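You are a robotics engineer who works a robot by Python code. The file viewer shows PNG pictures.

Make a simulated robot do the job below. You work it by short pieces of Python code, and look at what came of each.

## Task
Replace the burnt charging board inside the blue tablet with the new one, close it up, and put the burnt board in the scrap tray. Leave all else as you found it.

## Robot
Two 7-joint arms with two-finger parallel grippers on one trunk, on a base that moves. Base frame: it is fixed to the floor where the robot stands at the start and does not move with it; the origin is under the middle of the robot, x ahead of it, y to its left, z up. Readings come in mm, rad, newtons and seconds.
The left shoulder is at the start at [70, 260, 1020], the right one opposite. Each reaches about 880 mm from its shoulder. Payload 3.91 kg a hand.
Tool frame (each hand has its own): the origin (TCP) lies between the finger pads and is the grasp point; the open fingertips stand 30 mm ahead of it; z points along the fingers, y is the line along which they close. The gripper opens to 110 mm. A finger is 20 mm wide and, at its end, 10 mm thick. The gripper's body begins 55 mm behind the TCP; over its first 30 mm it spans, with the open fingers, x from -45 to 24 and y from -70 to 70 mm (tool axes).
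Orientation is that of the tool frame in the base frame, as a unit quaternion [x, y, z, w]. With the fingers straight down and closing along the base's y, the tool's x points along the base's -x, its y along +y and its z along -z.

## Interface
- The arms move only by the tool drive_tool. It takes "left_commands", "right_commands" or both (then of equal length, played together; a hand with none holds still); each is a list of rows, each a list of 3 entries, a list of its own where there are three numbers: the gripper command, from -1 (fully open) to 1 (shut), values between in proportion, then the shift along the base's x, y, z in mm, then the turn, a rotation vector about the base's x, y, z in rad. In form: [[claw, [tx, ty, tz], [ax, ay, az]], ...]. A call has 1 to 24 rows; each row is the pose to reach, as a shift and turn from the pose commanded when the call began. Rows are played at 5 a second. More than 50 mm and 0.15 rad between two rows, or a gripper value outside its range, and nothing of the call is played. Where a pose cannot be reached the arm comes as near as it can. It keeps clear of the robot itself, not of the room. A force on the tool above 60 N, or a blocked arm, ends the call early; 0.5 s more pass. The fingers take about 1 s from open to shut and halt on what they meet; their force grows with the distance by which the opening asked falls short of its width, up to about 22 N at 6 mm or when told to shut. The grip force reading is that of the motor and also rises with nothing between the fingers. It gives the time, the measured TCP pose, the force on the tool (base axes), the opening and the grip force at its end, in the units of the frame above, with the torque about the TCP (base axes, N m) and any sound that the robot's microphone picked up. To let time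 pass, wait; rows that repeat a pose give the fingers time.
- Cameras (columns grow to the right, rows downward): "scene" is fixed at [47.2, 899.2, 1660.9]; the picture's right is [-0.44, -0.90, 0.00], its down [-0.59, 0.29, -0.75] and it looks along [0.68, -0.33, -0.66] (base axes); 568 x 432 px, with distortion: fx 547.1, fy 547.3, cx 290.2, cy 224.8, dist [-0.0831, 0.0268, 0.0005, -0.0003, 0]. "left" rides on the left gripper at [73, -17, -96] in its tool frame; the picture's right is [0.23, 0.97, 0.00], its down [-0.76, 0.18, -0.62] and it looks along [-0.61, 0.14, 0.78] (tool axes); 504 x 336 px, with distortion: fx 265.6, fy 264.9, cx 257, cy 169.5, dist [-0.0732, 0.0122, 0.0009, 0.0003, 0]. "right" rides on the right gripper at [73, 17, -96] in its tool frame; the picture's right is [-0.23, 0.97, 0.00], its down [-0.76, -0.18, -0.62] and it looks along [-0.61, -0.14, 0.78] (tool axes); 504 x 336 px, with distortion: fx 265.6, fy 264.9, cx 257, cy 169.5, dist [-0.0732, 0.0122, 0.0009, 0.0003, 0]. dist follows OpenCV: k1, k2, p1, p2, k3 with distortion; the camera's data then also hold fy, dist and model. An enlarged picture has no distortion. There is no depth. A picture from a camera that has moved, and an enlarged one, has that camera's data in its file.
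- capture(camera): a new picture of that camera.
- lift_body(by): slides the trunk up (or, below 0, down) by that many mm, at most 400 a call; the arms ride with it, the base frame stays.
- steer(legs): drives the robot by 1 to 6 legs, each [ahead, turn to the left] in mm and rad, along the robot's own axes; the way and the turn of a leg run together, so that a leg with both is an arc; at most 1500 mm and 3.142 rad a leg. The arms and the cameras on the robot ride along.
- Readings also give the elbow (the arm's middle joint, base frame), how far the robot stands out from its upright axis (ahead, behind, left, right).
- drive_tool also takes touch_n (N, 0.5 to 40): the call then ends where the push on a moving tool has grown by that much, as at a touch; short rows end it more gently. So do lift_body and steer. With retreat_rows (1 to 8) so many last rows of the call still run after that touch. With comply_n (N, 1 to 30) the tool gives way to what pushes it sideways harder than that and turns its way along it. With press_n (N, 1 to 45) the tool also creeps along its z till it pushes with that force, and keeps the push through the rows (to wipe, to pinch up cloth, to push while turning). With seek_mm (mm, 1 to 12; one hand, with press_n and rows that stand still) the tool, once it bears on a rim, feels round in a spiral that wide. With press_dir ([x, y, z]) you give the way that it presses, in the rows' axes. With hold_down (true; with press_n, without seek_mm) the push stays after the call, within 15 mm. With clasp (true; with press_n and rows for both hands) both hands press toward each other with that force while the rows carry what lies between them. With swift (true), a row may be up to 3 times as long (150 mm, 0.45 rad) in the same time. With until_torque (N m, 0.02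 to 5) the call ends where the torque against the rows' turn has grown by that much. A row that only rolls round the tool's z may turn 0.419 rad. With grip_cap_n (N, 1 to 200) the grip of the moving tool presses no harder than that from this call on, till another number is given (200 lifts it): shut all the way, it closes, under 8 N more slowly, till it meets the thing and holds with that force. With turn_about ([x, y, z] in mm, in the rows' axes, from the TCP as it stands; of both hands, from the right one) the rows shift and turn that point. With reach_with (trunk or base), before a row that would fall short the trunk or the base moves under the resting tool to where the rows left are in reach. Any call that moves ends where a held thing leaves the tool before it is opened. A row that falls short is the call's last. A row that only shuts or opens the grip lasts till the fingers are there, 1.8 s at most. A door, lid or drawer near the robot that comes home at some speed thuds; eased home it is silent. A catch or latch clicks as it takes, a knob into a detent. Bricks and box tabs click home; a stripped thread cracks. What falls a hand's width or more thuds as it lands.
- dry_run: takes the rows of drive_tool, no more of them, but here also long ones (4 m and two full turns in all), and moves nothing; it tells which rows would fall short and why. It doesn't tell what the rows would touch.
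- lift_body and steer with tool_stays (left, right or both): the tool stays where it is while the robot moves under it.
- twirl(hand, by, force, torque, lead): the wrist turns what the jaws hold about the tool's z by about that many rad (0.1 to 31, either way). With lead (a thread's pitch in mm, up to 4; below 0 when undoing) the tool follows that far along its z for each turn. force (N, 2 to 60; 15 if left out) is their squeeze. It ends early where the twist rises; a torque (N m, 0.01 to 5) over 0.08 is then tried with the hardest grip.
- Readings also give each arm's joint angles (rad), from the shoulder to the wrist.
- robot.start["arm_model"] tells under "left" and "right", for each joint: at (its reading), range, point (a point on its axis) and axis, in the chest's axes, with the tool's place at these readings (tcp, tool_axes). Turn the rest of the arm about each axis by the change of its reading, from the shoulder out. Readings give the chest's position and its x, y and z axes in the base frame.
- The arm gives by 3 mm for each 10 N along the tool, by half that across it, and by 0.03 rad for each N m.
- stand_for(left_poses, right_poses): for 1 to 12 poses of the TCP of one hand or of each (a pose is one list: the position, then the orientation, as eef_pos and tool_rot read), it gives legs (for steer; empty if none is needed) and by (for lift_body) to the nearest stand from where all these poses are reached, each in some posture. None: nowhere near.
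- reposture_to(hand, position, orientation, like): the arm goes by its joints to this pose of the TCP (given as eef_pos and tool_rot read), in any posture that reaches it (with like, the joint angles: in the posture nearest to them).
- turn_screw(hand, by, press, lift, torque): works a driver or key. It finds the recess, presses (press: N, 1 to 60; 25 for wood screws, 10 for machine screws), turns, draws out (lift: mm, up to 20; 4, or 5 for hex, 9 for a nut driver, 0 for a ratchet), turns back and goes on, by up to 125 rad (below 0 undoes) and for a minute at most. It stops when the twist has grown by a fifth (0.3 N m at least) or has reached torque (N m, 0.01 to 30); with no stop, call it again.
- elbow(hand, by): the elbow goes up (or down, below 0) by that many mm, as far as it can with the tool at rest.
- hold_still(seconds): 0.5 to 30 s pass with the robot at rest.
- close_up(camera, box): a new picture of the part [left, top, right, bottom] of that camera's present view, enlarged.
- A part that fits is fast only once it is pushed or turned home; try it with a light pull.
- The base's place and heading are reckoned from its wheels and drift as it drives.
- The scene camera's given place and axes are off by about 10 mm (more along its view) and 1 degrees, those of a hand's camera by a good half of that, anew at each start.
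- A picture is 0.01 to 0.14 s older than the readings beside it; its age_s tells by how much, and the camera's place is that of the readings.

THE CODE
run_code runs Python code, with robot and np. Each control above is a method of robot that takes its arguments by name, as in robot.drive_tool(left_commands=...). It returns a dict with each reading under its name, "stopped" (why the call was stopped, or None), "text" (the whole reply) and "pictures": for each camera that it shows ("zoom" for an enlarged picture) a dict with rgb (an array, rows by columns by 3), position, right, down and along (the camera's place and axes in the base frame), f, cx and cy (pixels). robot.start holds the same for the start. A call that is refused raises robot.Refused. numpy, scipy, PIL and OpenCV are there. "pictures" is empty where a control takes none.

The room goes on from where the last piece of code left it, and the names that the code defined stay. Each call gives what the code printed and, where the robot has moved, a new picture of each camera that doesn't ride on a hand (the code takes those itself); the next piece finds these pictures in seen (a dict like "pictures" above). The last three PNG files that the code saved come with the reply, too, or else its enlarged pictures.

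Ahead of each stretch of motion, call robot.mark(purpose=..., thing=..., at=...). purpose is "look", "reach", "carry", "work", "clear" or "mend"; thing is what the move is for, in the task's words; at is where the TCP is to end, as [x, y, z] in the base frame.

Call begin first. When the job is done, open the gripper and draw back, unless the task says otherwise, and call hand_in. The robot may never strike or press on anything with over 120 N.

Request:
begin()

```text
The code runs in /workdir/runs/start0.
t: 0.0
left_eef_pos: [434.8, 460.5, 1087.4]
left_tool_rot: [0.0, 1.0, 0.0, 0.0]
left_ft_force: [0.6, 0.2, 0.3]
left_ft_torque: [-0.01, 0.01, -0.02]
left_width: 110.1
left_grasp_force: 0.0
left_joint angles: [-0.251, 2.56, 0.335, 1.63, -1.388, 0.934, 2.032]
left_elbow: [178.8, 461.1, 1323.0]
right_eef_pos: [315.7, 32.5, 1104.8]
right_tool_rot: [0.0, 1.0, 0.0, 0.0]
right_ft_force: [0.0, 0.3, 0.7]
right_ft_torque: [0.0, -0.01, 0.0]
right_width: 109.9
right_grasp_force: 0.0
right_joint angles: [2.592, -0.014, -1.534, 1.74, -1.314, 1.0, -2.798]
right_elbow: [266.6, -224.2, 1346.8]
trunk travel left (down, up): [-530.0, 410.0]
robot x, y, heading: [-0.2, 2.7, -0.0]
stands out: [485.0, 284.0, 538.0, 323.0]
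chest position: [0.4, 1.1, 1020.4]
chest axes: [[1.0, 0.0, -0.0001], [0.0, 1.0, -0.0002], [0.0001, 0.0002, 1.0]]
at 0 s; pictures: scene
```

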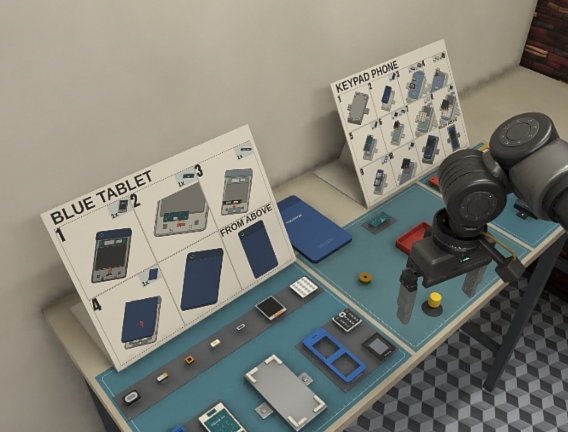

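```python
from PIL import Image
def save(p,name,scale=1):
    im=Image.fromarray(p['rgb'])
    if scale!=1: im=im.resize((int(im.width*scale),int(im.height*scale)),Image.LANCZOS)
    im.save(name)
print(robot.start.keys())
r=robot.close_up(camera='scene',box=[30,110,310,380]); print(r['text']); print(r['pictures'].keys())
save(r['pictures']['zoom'],'a.png')
r=robot.capture(camera='left'); print(r['text']); save(r['pictures']['left'],'b.png',2)
r=robot.capture(camera='right'); save(r['pictures']['right'],'c.png',2)
print({k:v for k,v in r['pictures']['right'].items() if k!='rgb'})
print(robot.start['arm_model'])
```

```text
dict_keys(['stopped', 'text', 't', 'left_eef_pos', 'left_tool_rot', 'left_ft_force', 'left_ft_torque', 'left_width', 'left_grasp_force', 'left_joint angles', 'left_elbow', 'right_eef_pos', 'right_tool_rot', 'right_ft_force', 'right_ft_torque', 'right_width', 'right_grasp_force', 'right_joint angles', 'right_elbow', 'trunk travel left (down, up)', 'robot x, y, heading', 'stands out', 'chest position', 'chest axes', 'pictures', 'arm_model'])
1.57 times; it has an f, cx and cy of its own
dict_keys(['zoom'])
taken
{'position': array([ 243. ,   47.6, 1202.2]), 'right': array([2.266e-01, 9.740e-01, 4.000e-04]), 'down': array([ 0.7618, -0.1775,  0.6229]), 'along': array([ 0.6067, -0.1408, -0.7823]), 'f': 265.6, 'cx': 257.0, 'cy': 169.5, 'fy': 264.9, 'dist': array([-0.0732,  0.0122,  0.0009,  0.0003,  0.    ]), 'model': 'radial', 'age_s': 0.054}
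{'left': {'at': [-0.25133, 2.56005, 0.33458, 1.62961, -1.38841, 0.93427, 2.03104], 'range': [[-1.15192, 2.96706], [-0.40143, 2.56563], [-2.56563, 2.56563], [0.03491, 2.51327], [-1.46608, 1.46608], [-2.00713, 2.00713], [-3.00197, 3.00197]], 'point': [[69.9, 187.6, 0.1], [69.9, 259.9, 0.1], [93.4, 322.3, 92.0], [178.2, 459.3, 304.6], [405.9, 404.7, 304.6], [433.6, 460.6, 258.5], [433.6, 460.6, 203.5]], 'axis': [[0.0, -1.0, -0.0002], [0.9686, 0.0, -0.2485], [-0.2076, -0.5492, -0.8095], [0.1891, 0.7894, -0.5841], [-0.2637, -0.5321, -0.8046], [-0.8959, 0.4443, -0.0002], [-0.0004, -0.0004, 1.0]], 'slides': [False, False, False, False, False, False, False], 'tcp': [433.7, 460.7, 68.5], 'tool_axes': [[-1.0, 0.0, -0.0004], [0.0, 1.0, 0.0004], [0.0004, 0.0004, -1.0]]}, 'right': {'at': [2.59216, -0.01396, -1.53484, 1.74009, -1.31353, 1.00025, -2.79724], 'range': [[-1.15192, 2.96706], [-0.40143, 2.56563], [-2.56563, 2.56563], [0.03491, 2.51327], [-1.46608, 1.46608], [-2.00713, 2.00713], [-3.00197, 3.00197]], 'point': [[69.9, -188.0, 0.0], [69.9, -260.4, 0.0], [129.1, -258.8, 96.8], [266.2, -224.1, 322.9], [252.9, 9.6, 317.3], [314.3, 31.6, 275.5], [314.3, 31.7, 220.5]], 'axis': [[0.0, -1.0, -0.0002], [0.8529, 0.0001, -0.5221], [0.5221, 0.0138, 0.8528], [-0.8521, -0.0361, 0.5222], [0.5082, 0.182, 0.8418], [-0.3381, 0.9411, 0.0006], [0.0002, 0.0007, -1.0]], 'slides': [False, False, False, False, False, False, False], 'tcp': [314.3, 31.8, 85.5], 'tool_axes': [[-1.0, -0.0005, -0.0002], [-0.0005, 1.0, 0.0007], [0.0002, 0.0007, -1.0]]}}
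at 0 s; pictures: a.png, b.png, c.png
```

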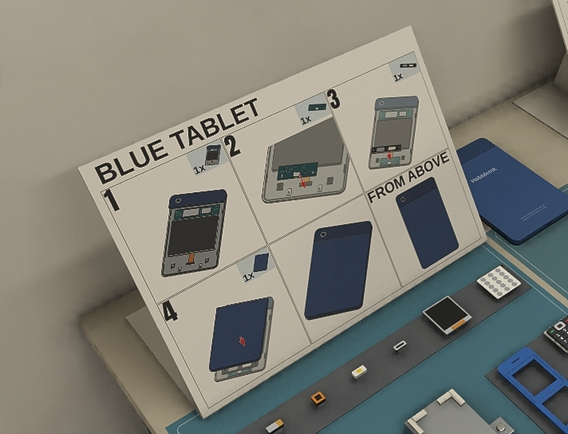

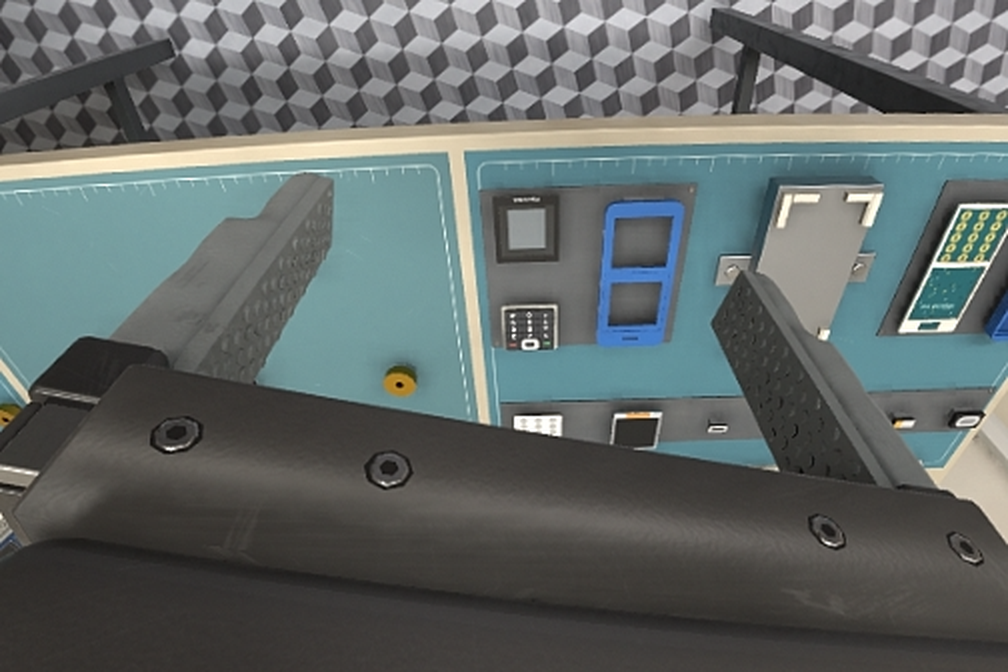

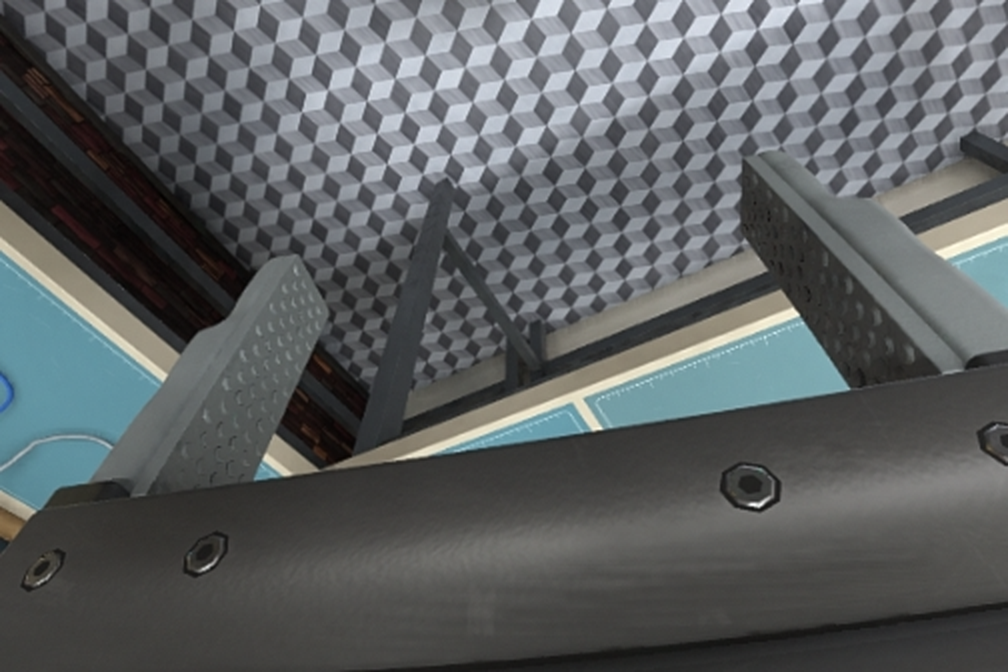

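```python
def zoom(cam,box,name,scale=2):
    r=robot.close_up(camera=cam,box=box); p=r['pictures']['zoom']; save(p,name,scale); return p
z1=zoom('scene',[70,190,170,290],'a.png')
z2=zoom('scene',[135,165,225,245],'b.png')
z3=zoom('scene',[195,135,285,225],'c.png')
```

```text
at 0 s; pictures: a.png, b.png, c.png
```

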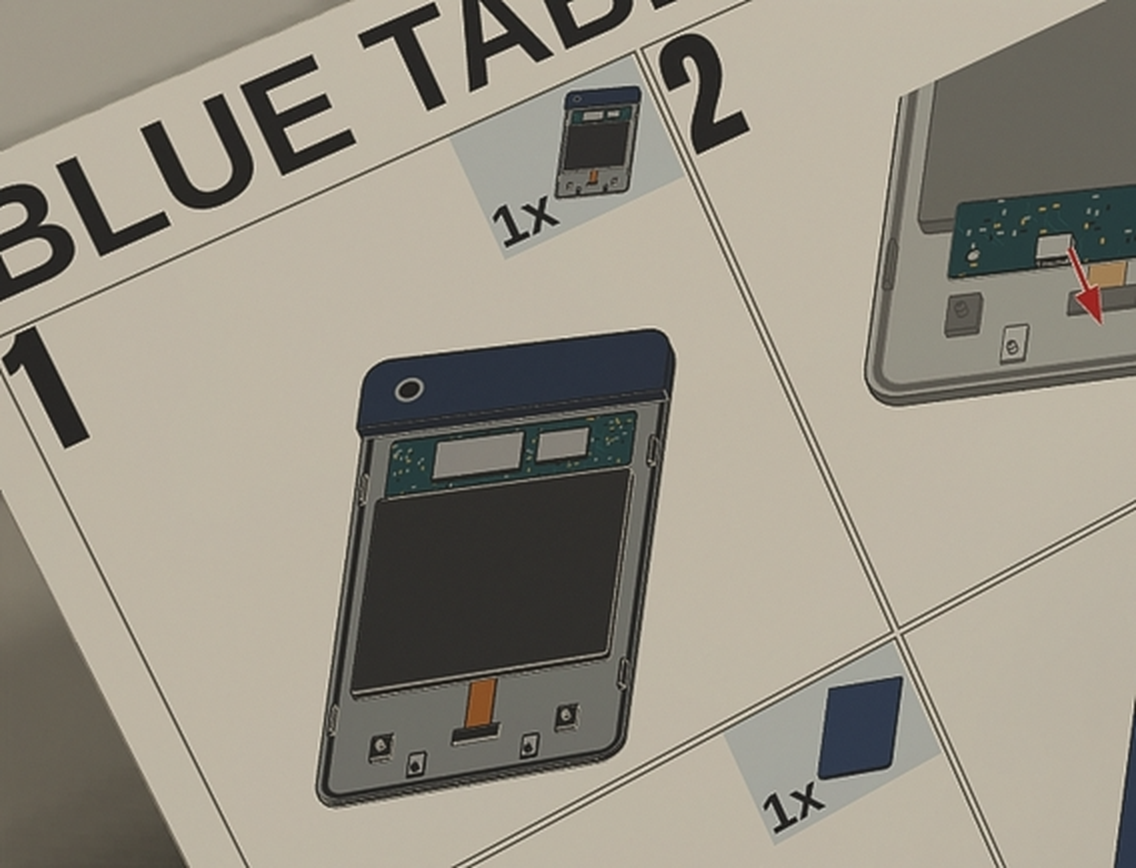

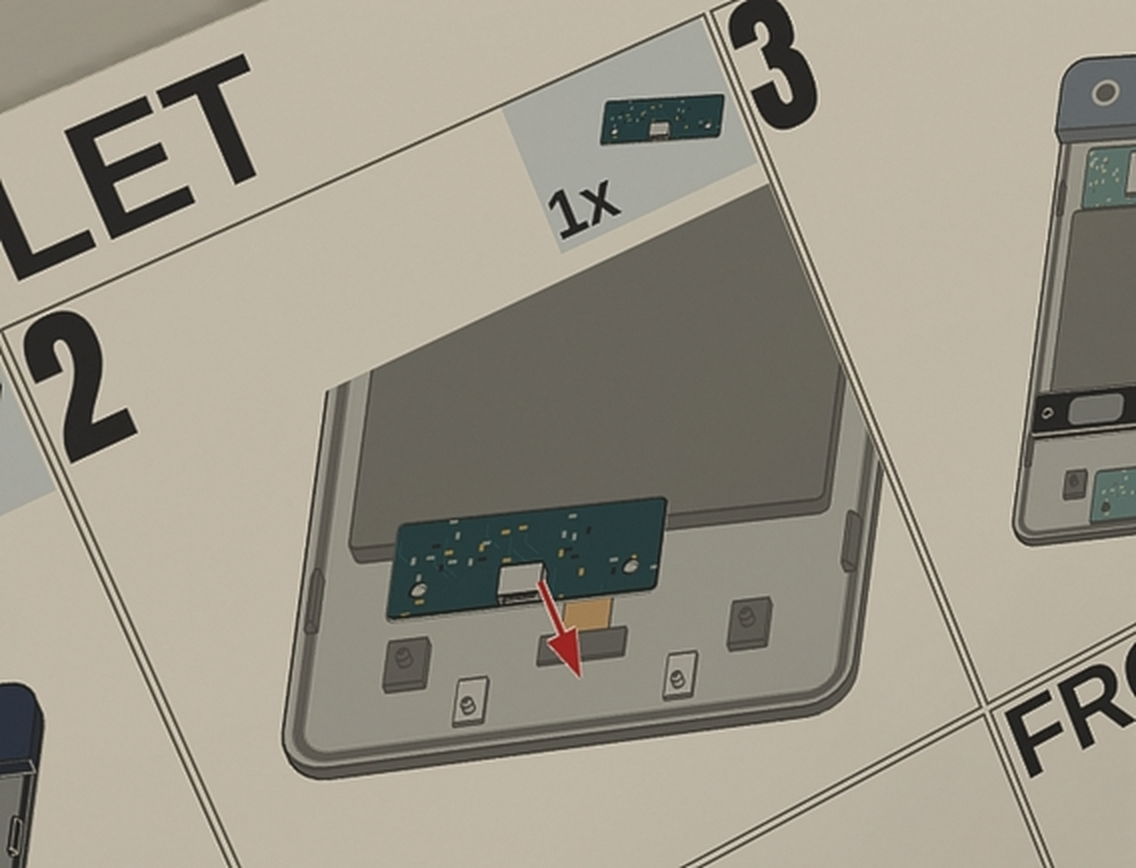

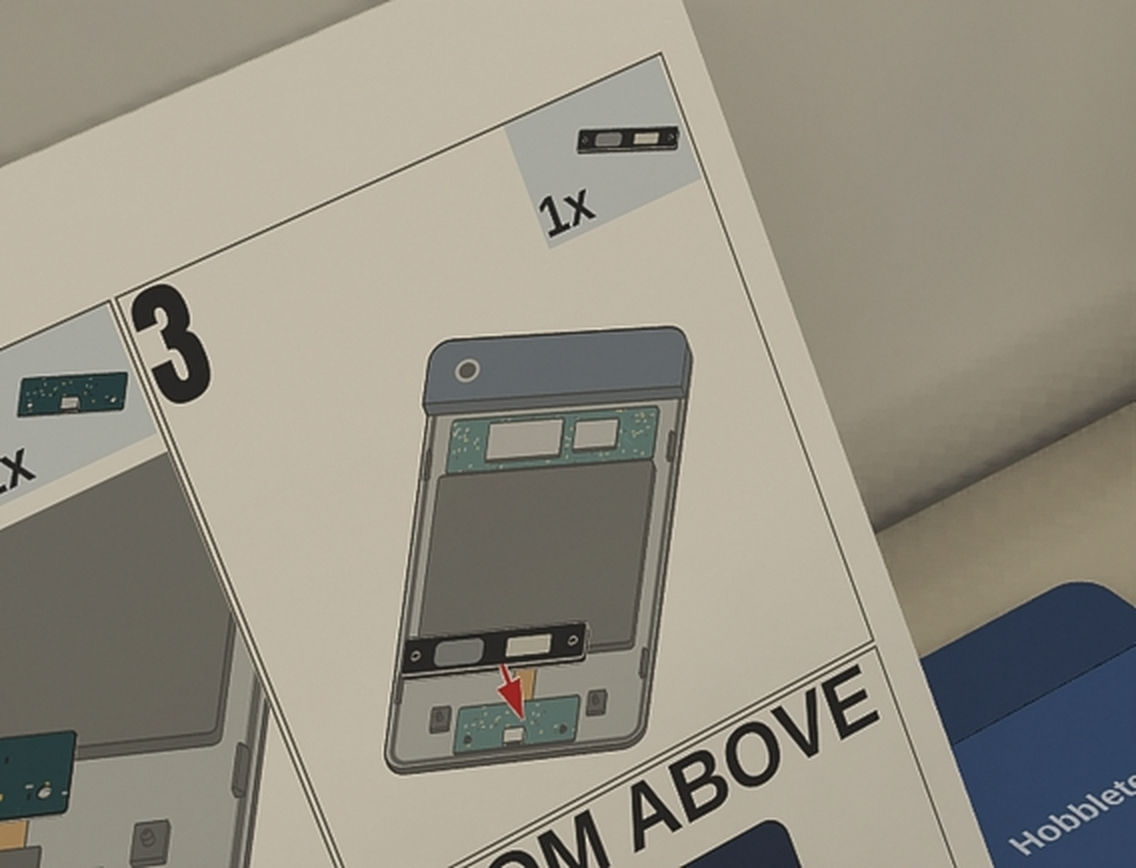

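```python
z4=zoom('scene',[90,255,200,355],'a.png')
z5=zoom('scene',[265,180,375,275],'b.png')
z6=zoom('scene',[340,190,470,330],'c.png')
```

```text
at 0 s; pictures: a.png, b.png, c.png
```

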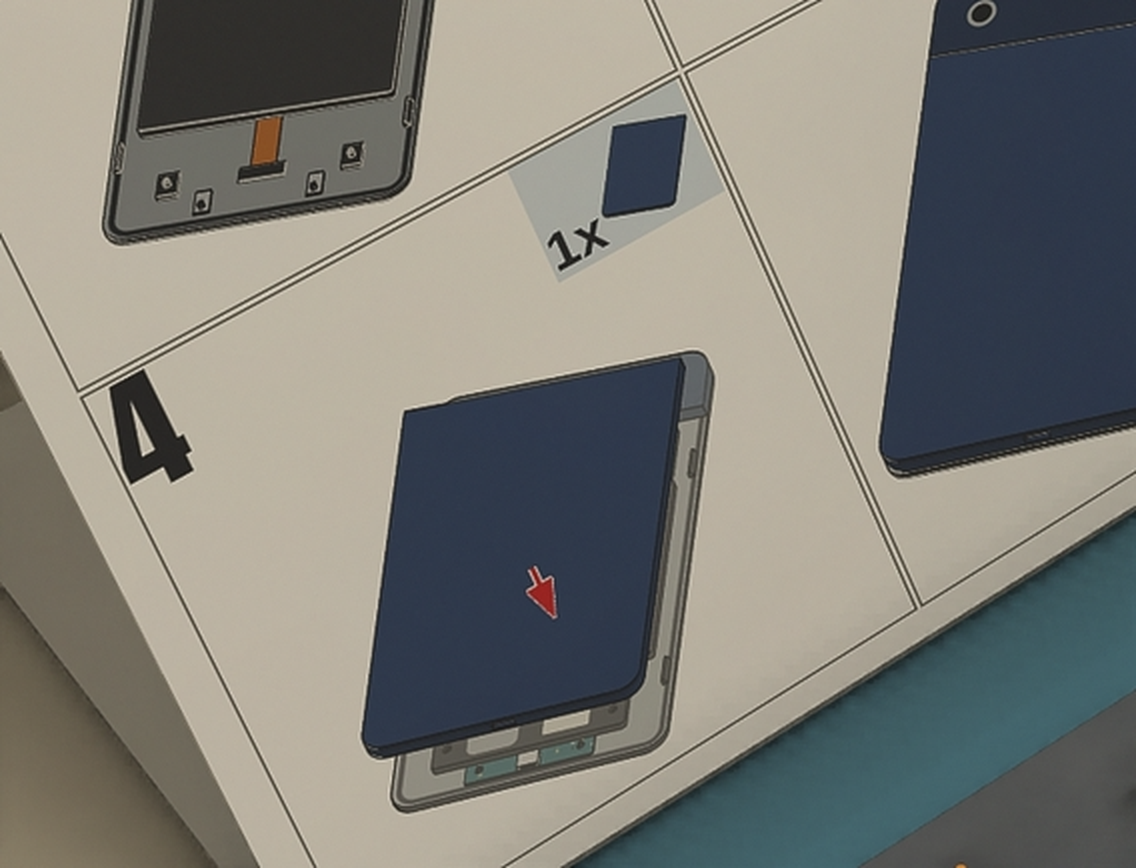

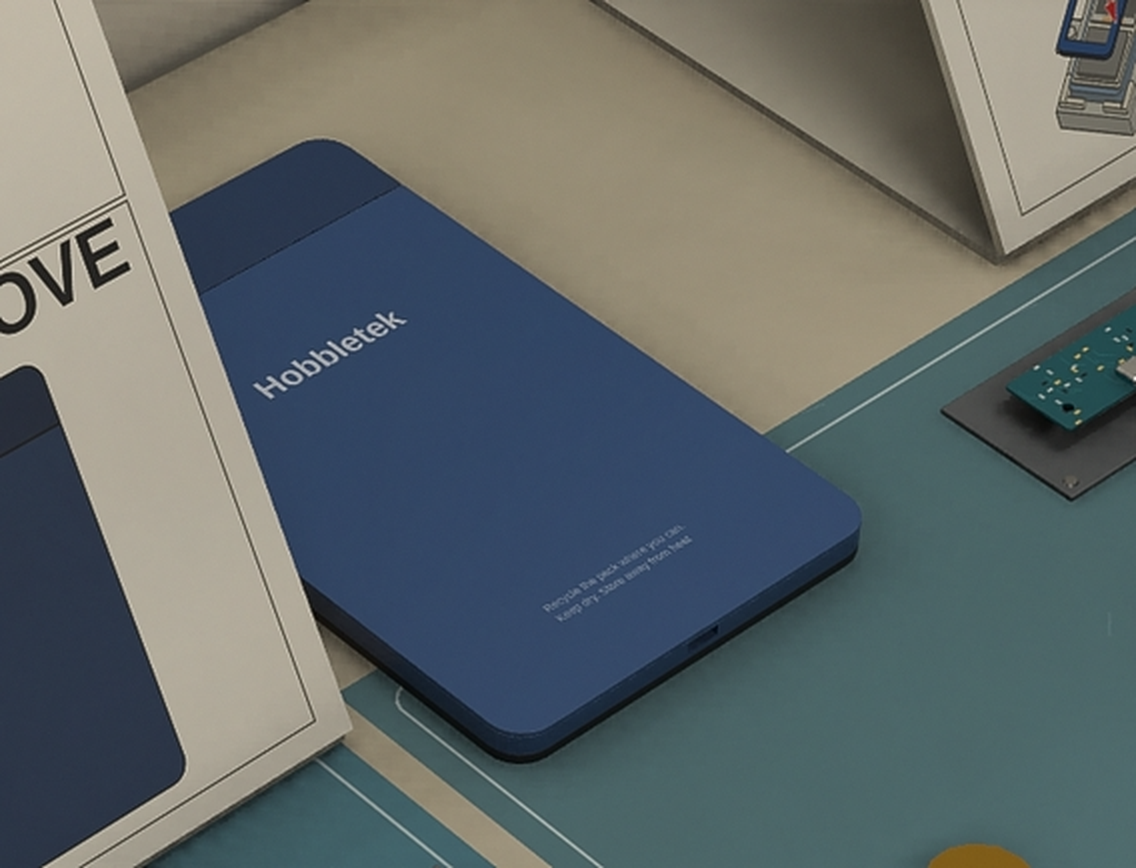

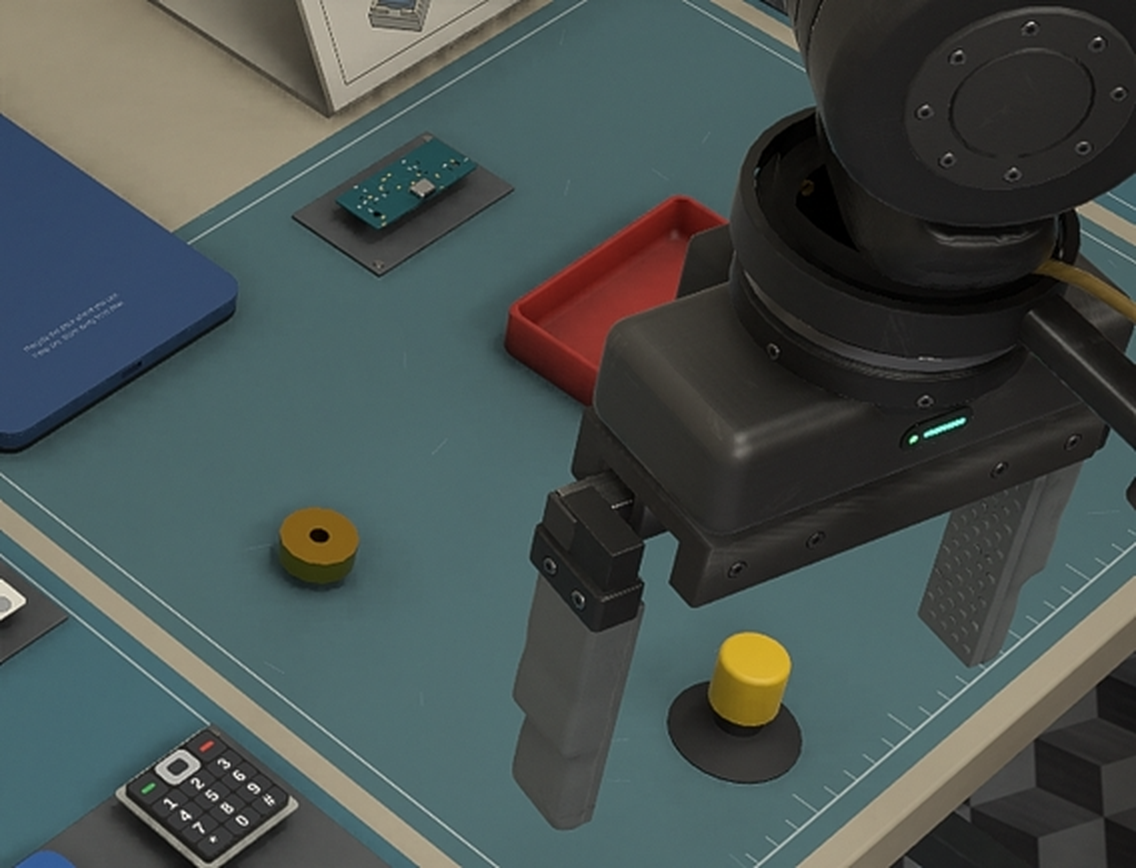

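```python
z7=zoom('scene',[410,100,568,270],'a.png')
z8=zoom('scene',[320,30,480,210],'b.png')
z9=zoom('scene',[405,275,465,325],'c.png')
```

```text
at 0 s; pictures: a.png, b.png, c.png
```

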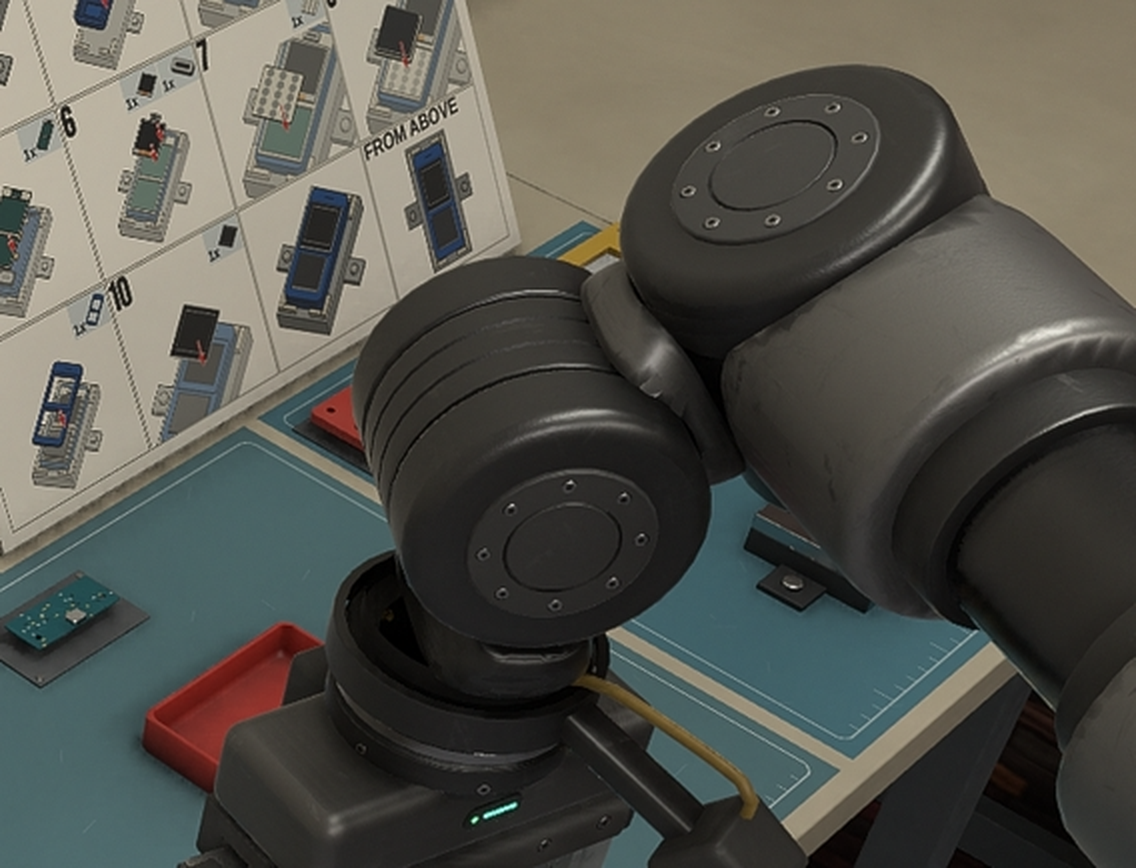

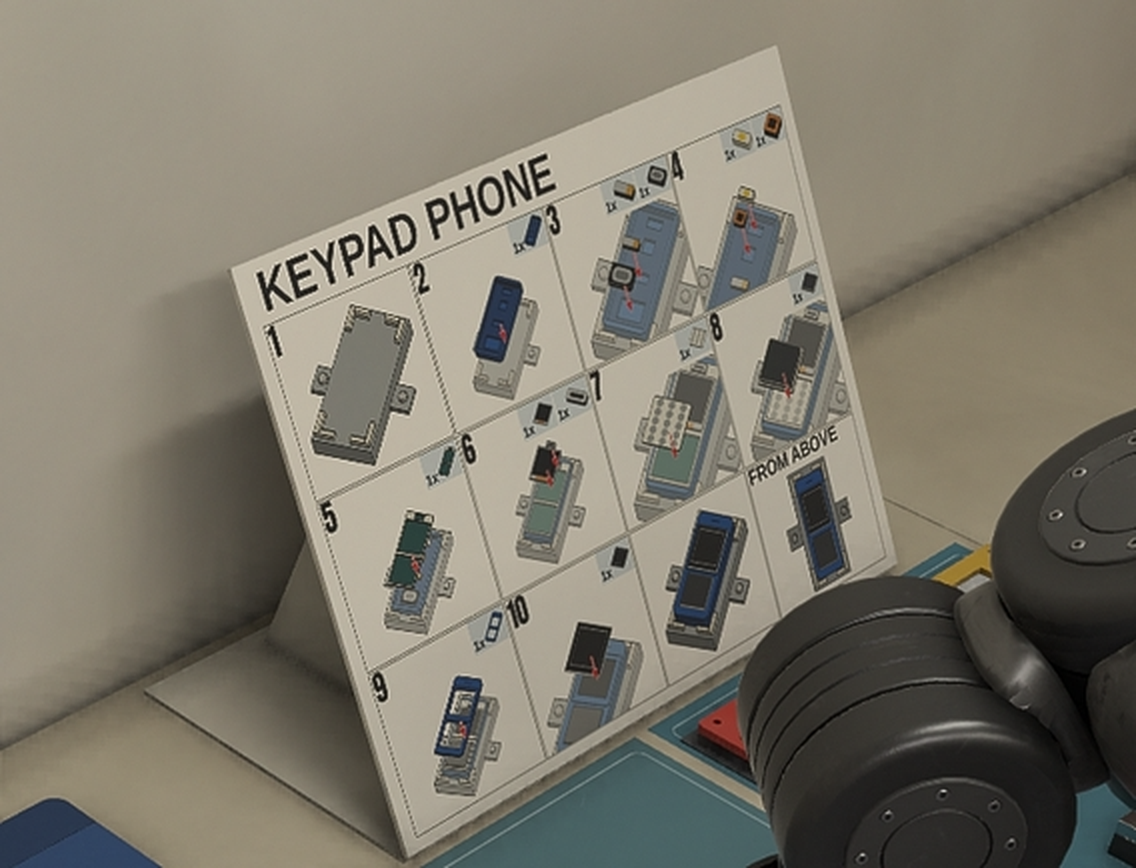

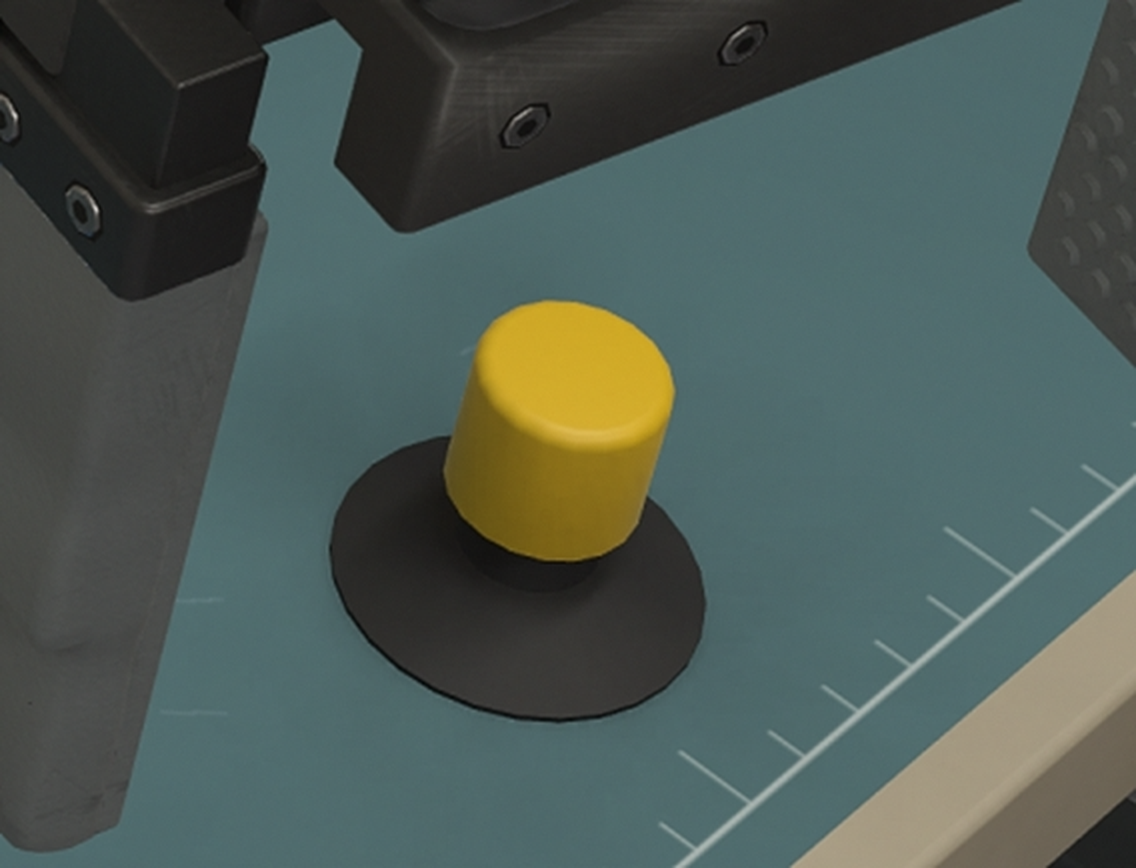

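```python
import cv2
from scipy.spatial.transform import Rotation as R
np.set_printoptions(precision=2,suppress=True,linewidth=150)
def ray(p,u,v,s=1):
    u=(u+0.5)/s-0.5; v=(v+0.5)/s-0.5
    fx=p['f']; fy=p.get('fy',fx)
    if p.get('dist') is not None:
        K=np.array([[fx,0,p['cx']],[0,fy,p['cy']],[0,0,1]])
        x,y=cv2.undistortPoints(np.array([[[u,v]]],float),K,np.array(p['dist'],float))[0,0]
    else: x=(u-p['cx'])/fx; y=(v-p['cy'])/fy
    d=np.array(p['right'])*x+np.array(p['down'])*y+np.array(p['along'])
    return np.array(p['position'],float),d/np.linalg.norm(d)
def onz(p,u,v,z,s=1):
    o,d=ray(p,u,v,s); return o+d*(z-o[2])/d[2]
def tri(rays):
    A=np.zeros((3,3));b=np.zeros(3)
    for o,d in rays:
        M=np.eye(3)-np.outer(d,d);A+=M;b+=M@o
    x=np.linalg.solve(A,b)
    return x,[float(np.linalg.norm(np.cross(x-o,d))) for o,d in rays]
def proj(p,X,s=1):
    X=np.array(X,float)-p['position']; x=X@p['right']/(X@p['along']); y=X@p['down']/(X@p['along'])
    if p.get('dist') is not None:
        k1,k2,p1,p2,k3=p['dist']; r2=x*x+y*y; k=1+k1*r2+k2*r2*r2
        x,y=x*k+2*p1*x*y+p2*(r2+2*x*x), y*k+p1*(r2+2*y*y)+2*p2*x*y
    return (np.array([p['f']*x+p['cx'],p.get('fy',p['f'])*y+p['cy']])+0.5)*s-0.5
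info=lambda p:{k:v for k,v in p.items() if k!='rgb'}
S0=robot.start['pictures']['scene']
print(info(S0)); print(info(z6))
L0=robot.capture(camera='left')['pictures']['left']; print(info(L0))
lz=zoom('left',[170,60,380,220],'a.png'); print(info(lz))
sz=zoom('scene',[290,260,440,390],'b.png')
```

```text
{'position': array([  47.2,  899.2, 1660.9]), 'right': array([-0.44, -0.9 ,  0.  ]), 'down': array([-0.59,  0.29, -0.75]), 'along': array([ 0.68, -0.33, -0.66]), 'f': 547.1, 'cx': 290.2, 'cy': 224.8, 'fy': 547.3, 'dist': array([-0.08,  0.03,  0.  , -0.  ,  0.  ]), 'model': 'radial', 'age_s': 0.117}
{'position': array([  47.2,  899.2, 1660.9]), 'right': array([-0.44, -0.9 ,  0.  ]), 'down': array([-0.59,  0.29, -0.75]), 'along': array([ 0.68, -0.33, -0.66]), 'f': 1677.9, 'cx': -71.5, 'cy': 107.6, 'age_s': 0.117}
{'position': array([ 361.5,  444.9, 1184.3]), 'right': array([-0.23,  0.97,  0.  ]), 'down': array([0.76, 0.18, 0.62]), 'along': array([ 0.61,  0.14, -0.78]), 'f': 265.6, 'cx': 257.0, 'cy': 169.5, 'fy': 264.9, 'dist': array([-0.07,  0.01,  0.  ,  0.  ,  0.  ]), 'model': 'radial', 'age_s': 0.036}
{'position': array([ 361.5,  444.9, 1184.3]), 'right': array([-0.23,  0.97,  0.  ]), 'down': array([0.76, 0.18, 0.62]), 'along': array([ 0.61,  0.14, -0.78]), 'f': 535.3, 'cx': 214.0, 'cy': 227.9, 'age_s': 0.036}
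at 0 s; pictures: a.png, b.png
```

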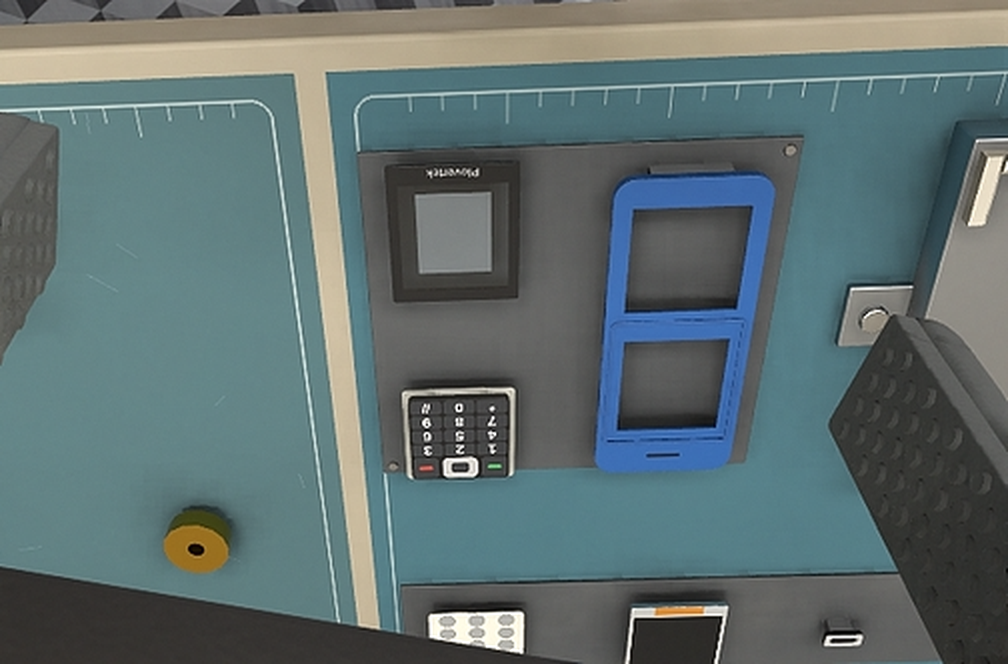

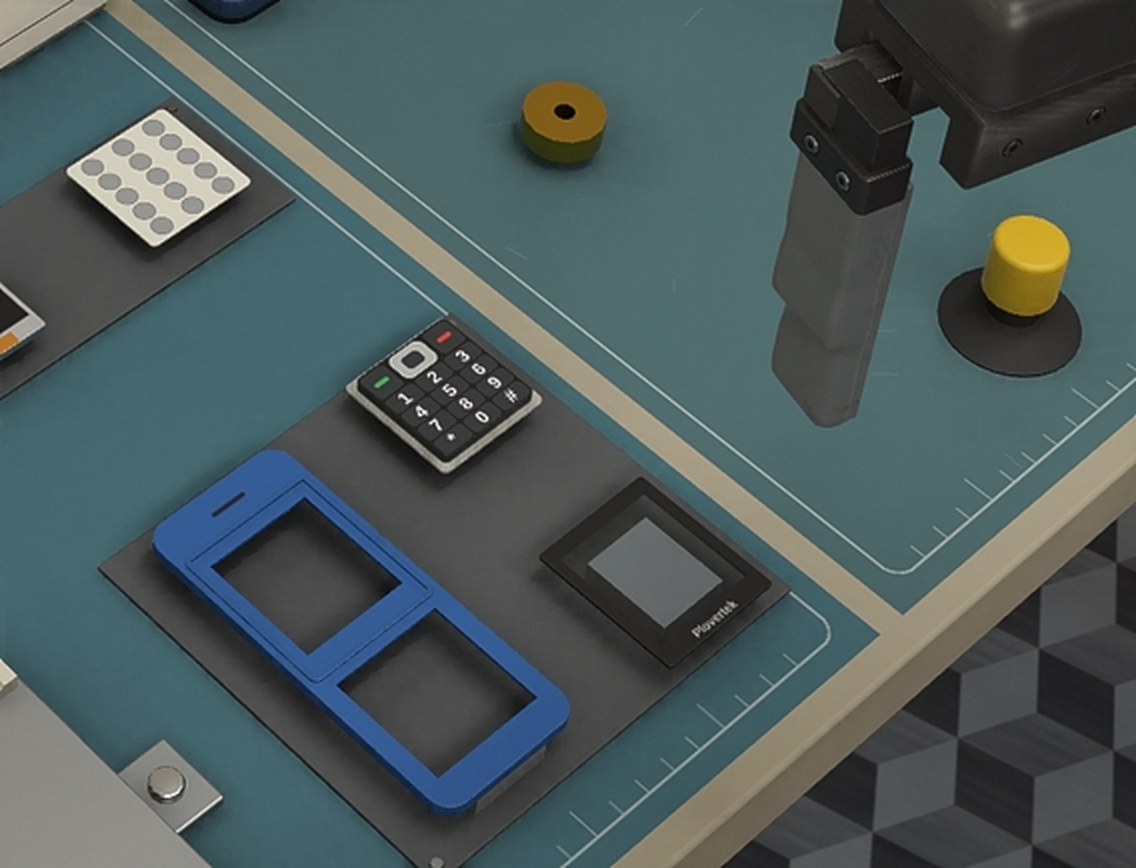

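```python
pairs={'matA':((294,74),(902,614)),'matB':((326,72),(879,634)),'tape':((196,549),(564,112)),'rivet':((791,150),(436,863)),'key5':((459,436),(450,390)),'strip':((402,585),(295,201)),'plate':((746,462),(98,568)),'bolt':((874,320),(167,783))}
for k,(a,b) in pairs.items():
    print(k,*tri([ray(lz,*a,2),ray(sz,*b,2)]))
```

```text
matA [490.57 428.02 819.02] [3.283098440623615, 3.283098440623635]
matB [487.03 438.51 820.42] [3.194953387373662, 3.1949533873737312]
tape [679.46 423.31 851.2 ] [9.525323377203293, 9.52532337720325]
rivet [468.83 593.5  841.64] [4.172042905801941, 4.172042905802103]
key5 [597.98 514.19 851.82] [7.4683582470445815, 7.468358247044577]
strip [689.66 513.07 842.67] [9.0625563679817, 9.062556367981237]
plate [589.81 630.76 845.69] [6.881831083127869, 6.881831083127924]
bolt [517.18 646.77 849.43] [5.514687936595981, 5.514687936595881]
at 0 s; pictures: none, as the robot has not moved
```

```python
for z in (820,835,850):
    P=[onz(lz,*q,z,2) for q in [(135,107),(507,93),(672,87),(838,81),(1004,74)]]
    print(z,np.array(P),np.linalg.norm(np.diff(P,axis=0),axis=1))
z=835
print('tablet',[onz(z5,*q,z+10,2) for q in [(320,128),(403,185),(875,515),(522,748)]])
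print('board',onz(z6,405,185,z+8,2),'tray',onz(z6,505,312,z+18,2),onz(z6,680,195,z+18,2),'cup',onz(z6,735,730,z,2),'tape',onz(z6,319,535,z+14,2))
print('mat',onz(sz,902,614,z,2),onz(lz,294,74,z,2),onz(z7,838,770,z,2),onz(z7,245,427,z,2),onz(z5,342,690,z,2))
print('card1',onz(z5,352,735,z,2),onz(S0,119,371,z),'card2',onz(z5,1000,262,z,2),onz(z7,522,248,z,2))
```

```text
820 [[517.28 377.17 820.  ]
 [483.42 500.98 820.  ]
 [468.64 555.27 820.  ]
 [453.89 609.52 820.  ]
 [438.94 663.21 820.  ]] [128.36  56.27  56.22  55.73]
835 [[510.87 379.96 835.  ]
 [478.4  498.67 835.  ]
 [464.23 550.73 835.  ]
 [450.09 602.74 835.  ]
 [435.75 654.22 835.  ]] [123.07  53.95  53.9   53.43]
850 [[504.46 382.75 850.  ]
 [473.38 496.36 850.  ]
 [459.82 546.18 850.  ]
 [446.29 595.97 850.  ]
 [432.57 645.23 850.  ]] [117.79  51.64  51.59  51.14]
tablet [array([984.28, 438.88, 845.  ]), array([953.12, 429.95, 845.  ]), array([789.18, 384.53, 845.  ]), array([756.03, 498.54, 845.  ])]
board [813.81 301.36 843.  ] tray [730.73 314.41 853.  ] [755.63 220.69 853.  ] cup [550.79 346.01 835.  ] tape [670.13 428.33 849.  ]
mat [478.7  436.63 835.  ] [488.12 429.6  835.  ] [585.61  48.01 835.  ] [903.1  133.51 835.  ] [800.27 522.89 835.  ]
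card1 [785.8  527.41 835.  ] [673.69 933.47 835.  ] card2 [868.11 298.92 835.  ] [ 971.84 -100.2   835.  ]
at 0 s; pictures: none, as the robot has not moved
```

```python
from scipy.optimize import least_squares
def adj(p,x):
    q=dict(p); Rm=R.from_rotvec(x[3:6]).as_matrix()
    q['position']=np.array(p['position'])+x[:3]
    for k in('right','down','along'): q[k]=Rm@np.array(p[k])
    return q
flat=[((294,74),(902,614)),((326,72),(879,634)),((402,585),(295,201)),((746,462),(98,568)),((135,107),(988,503)),((507,93),(722,727)),((672,87),(595,835)),((358,152),(790,590)),((791,150),(436,863))]
def res(x):
    s=adj(sz,x[:6]); l=adj(lz,x[6:12]); z=x[12]; o=[]
    for a,b in flat: o+=list((onz(l,*a,z,2)-onz(s,*b,z,2))[:2]/0.7)
    for k in('tape','key5','bolt'):
        a,b=pairs[k]; o.append(tri([ray(l,*a,2),ray(s,*b,2)])[1][0]/0.4)
    P=[onz(l,*q,z,2) for q in [(507,93),(672,87),(838,81)]]
    o+=list((np.linalg.norm(np.diff(P,axis=0),axis=1)-50)/0.3)
    o+=list(x[:3]/10)+list(x[3:6]/0.015)+list(x[6:9]/4)+list(x[9:12]/0.008)
    return np.array(o)
sol=least_squares(res,np.r_[np.zeros(12),860]); print(sol.x[:3],np.degrees(sol.x[3:6]),sol.x[6:9],np.degrees(sol.x[9:12]),sol.x[12],sol.cost)
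XS=sol.x[:6]; ZT=sol.x[12]
A=lambda p:adj(p,XS)
m1=onz(A(sz),902,614,ZT,2); m2=onz(A(z7),838,770,ZT,2); m3=onz(A(z7),245,427,ZT,2); m4=onz(A(z5),342,690,ZT,2)
print(m1,m2,m3,m4)
d=m1-m2; TH=np.arctan2(d[1],d[0])-np.pi/2; print(np.degrees(TH))
RB=R.from_euler('z',TH).as_matrix()
B=lambda X:RB.T@np.array(X)
W=lambda X:RB@np.array(X,float)
z=ZT
print('mat',B(m1),B(m2),B(m3),B(m4))
print('tablet',[B(onz(A(z5),*q,z+11,2)) for q in [(320,128),(403,185),(875,515),(522,748)]])
print('board',B(onz(A(z6),405,185,z+8,2)),'tray',B(onz(A(z6),505,312,z+18,2)),B(onz(A(z6),680,195,z+18,2)),'cup',B(onz(A(z6),735,730,z,2)),'tape',B(onz(A(z6),319,535,z+14,2)))
c1=[B(onz(A(z5),352,735,z,2)),B(onz(A(S0),119,371,z))]; c2=[B(onz(A(z5),1000,262,z,2)),B(onz(A(z7),522,248,z,2))]
print('card1',c1,'card2',c2)
def onv(p,u,v,vv,s=1):
    o,d=ray(p,u,v,s); o=B(o); d=B(d); return o+d*(vv-o[1])/d[1]
print('card1 top',onv(A(S0),247,124,c1[0][1]),onv(A(S0),40,213,c1[1][1]))
print('card2 top',onv(A(z8),231,268,c2[0][1],2),onv(A(z8),777,45,c2[1][1],2),'foot',B(onz(A(z8),145,692,z,2)),'wall',B(onz(A(z8),0,750,z,2)))
```

```text
[ 0.33  5.27 16.11] [-0.97  0.06  0.02] [-0.05 -0.84 -2.58] [-0.37  0.02  0.06] 857.4350456753951 7.668712817509276
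[479.03 427.31 857.44] [590.54  31.24 857.44] [909.17 119.34 857.44] [799.43 514.63 857.44]
15.724470233269392
mat [576.91 281.5  857.44] [ 576.91 -129.97  857.44] [ 907.49 -131.52  857.44] [908.98 278.72 857.44]
tablet [array([1063.57,  148.07,  868.44]), array([1031.33,  147.75,  868.44]), array([861.9 , 147.6 , 868.44]), array([859.51, 267.83, 868.44])]
board [864.77  58.41 865.44] tray [788.02  93.86 875.44] [787.59  -5.17 875.44] cup [622.44 173.36 857.44] tape [759.28 221.84 871.44]
card1 [array([896.24, 287.02, 857.44]), array([893.24, 709.15, 857.44])] card2 [array([916.52,  41.2 , 857.44]), array([ 913.41, -382.84,  857.44])]
card1 top [1051.61  287.02 1119.78] [1057.84  709.15 1114.07]
card2 top [1065.66   41.2  1124.07] [1065.21 -382.84 1123.4 ] foot [1108.7    40.69  857.44] wall [1119.93  135.65  857.44]
at 0 s; pictures: none, as the robot has not moved
```

```python
R0=robot.capture(camera='right')['pictures']['right']
print('feet',B(onz(L0,170,48,0,2)),B(onz(L0,715,15,0,2)),B(onz(R0,443,182,0,2)))
print('bench edge',B(onz(R0,335,468,ZT,2)),B(onz(R0,1000,225,ZT,2)),'other bench',B(onz(R0,0,215,ZT,2)),B(onz(R0,310,470,ZT,2)))
def ori(yaw=0,lean=None):
    # yaw (deg) about vertical relative to bench; lean: rotvec in bench axes (deg)
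    r=R.from_euler('z',yaw,degrees=True)*R.from_quat([0,1,0,0])
    if lean is not None: r=R.from_rotvec(np.radians(lean))*r
    return R.from_euler('z',TH)*r
def pose(b,o): return list(map(float,W(b)))+list(map(float,o.as_quat()))
LP=[pose([622,173,905],ori(0)),pose([961,208,915],ori(90)),pose([961,208,970],ori(90)),pose([650,-20,915],ori(0)),pose([865,58,892],ori(90)),pose([755,44,900],ori(90)),pose([650,65,892],ori(0))]
RP=[pose([650,-120,893],ori(0,[40,0,0]))]
print(ori(90).as_matrix().T@RB, ori(0,[40,0,0]).as_matrix().T@RB)
r=robot.stand_for(left_poses=LP,right_poses=RP); print(r['text'])
r=robot.stand_for(left_poses=LP[:3],right_poses=[pose([1045,190,900],ori(0))]); print(r['text'])
g=zoom('scene',[380,95,568,330],'a.png')
```

```text
feet [ 611.33 -385.45    0.  ] [612.46 718.22   0.  ] [ 587.8  -399.31    0.  ]
bench edge [ 547.47 -399.19  857.44] [565.75 218.13 857.44] other bench [ 199.31 -429.12  857.44] [ 537.55 -425.25  857.44]
[[-0. -1.  0.]
 [-1.  0.  0.]
 [ 0.  0. -1.]] [[-1.   -0.   -0.  ]
 [-0.    0.77  0.64]
 [-0.    0.64 -0.77]]
legs: [[0.0, 0.197], [382.4, 0.0], [0.0, -0.197]]
by: 400.0
legs: [[0.0, 0.405], [571.2, 0.0], [0.0, 0.119]]
by: 400.0
at 0 s; pictures: scene, a.png
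```

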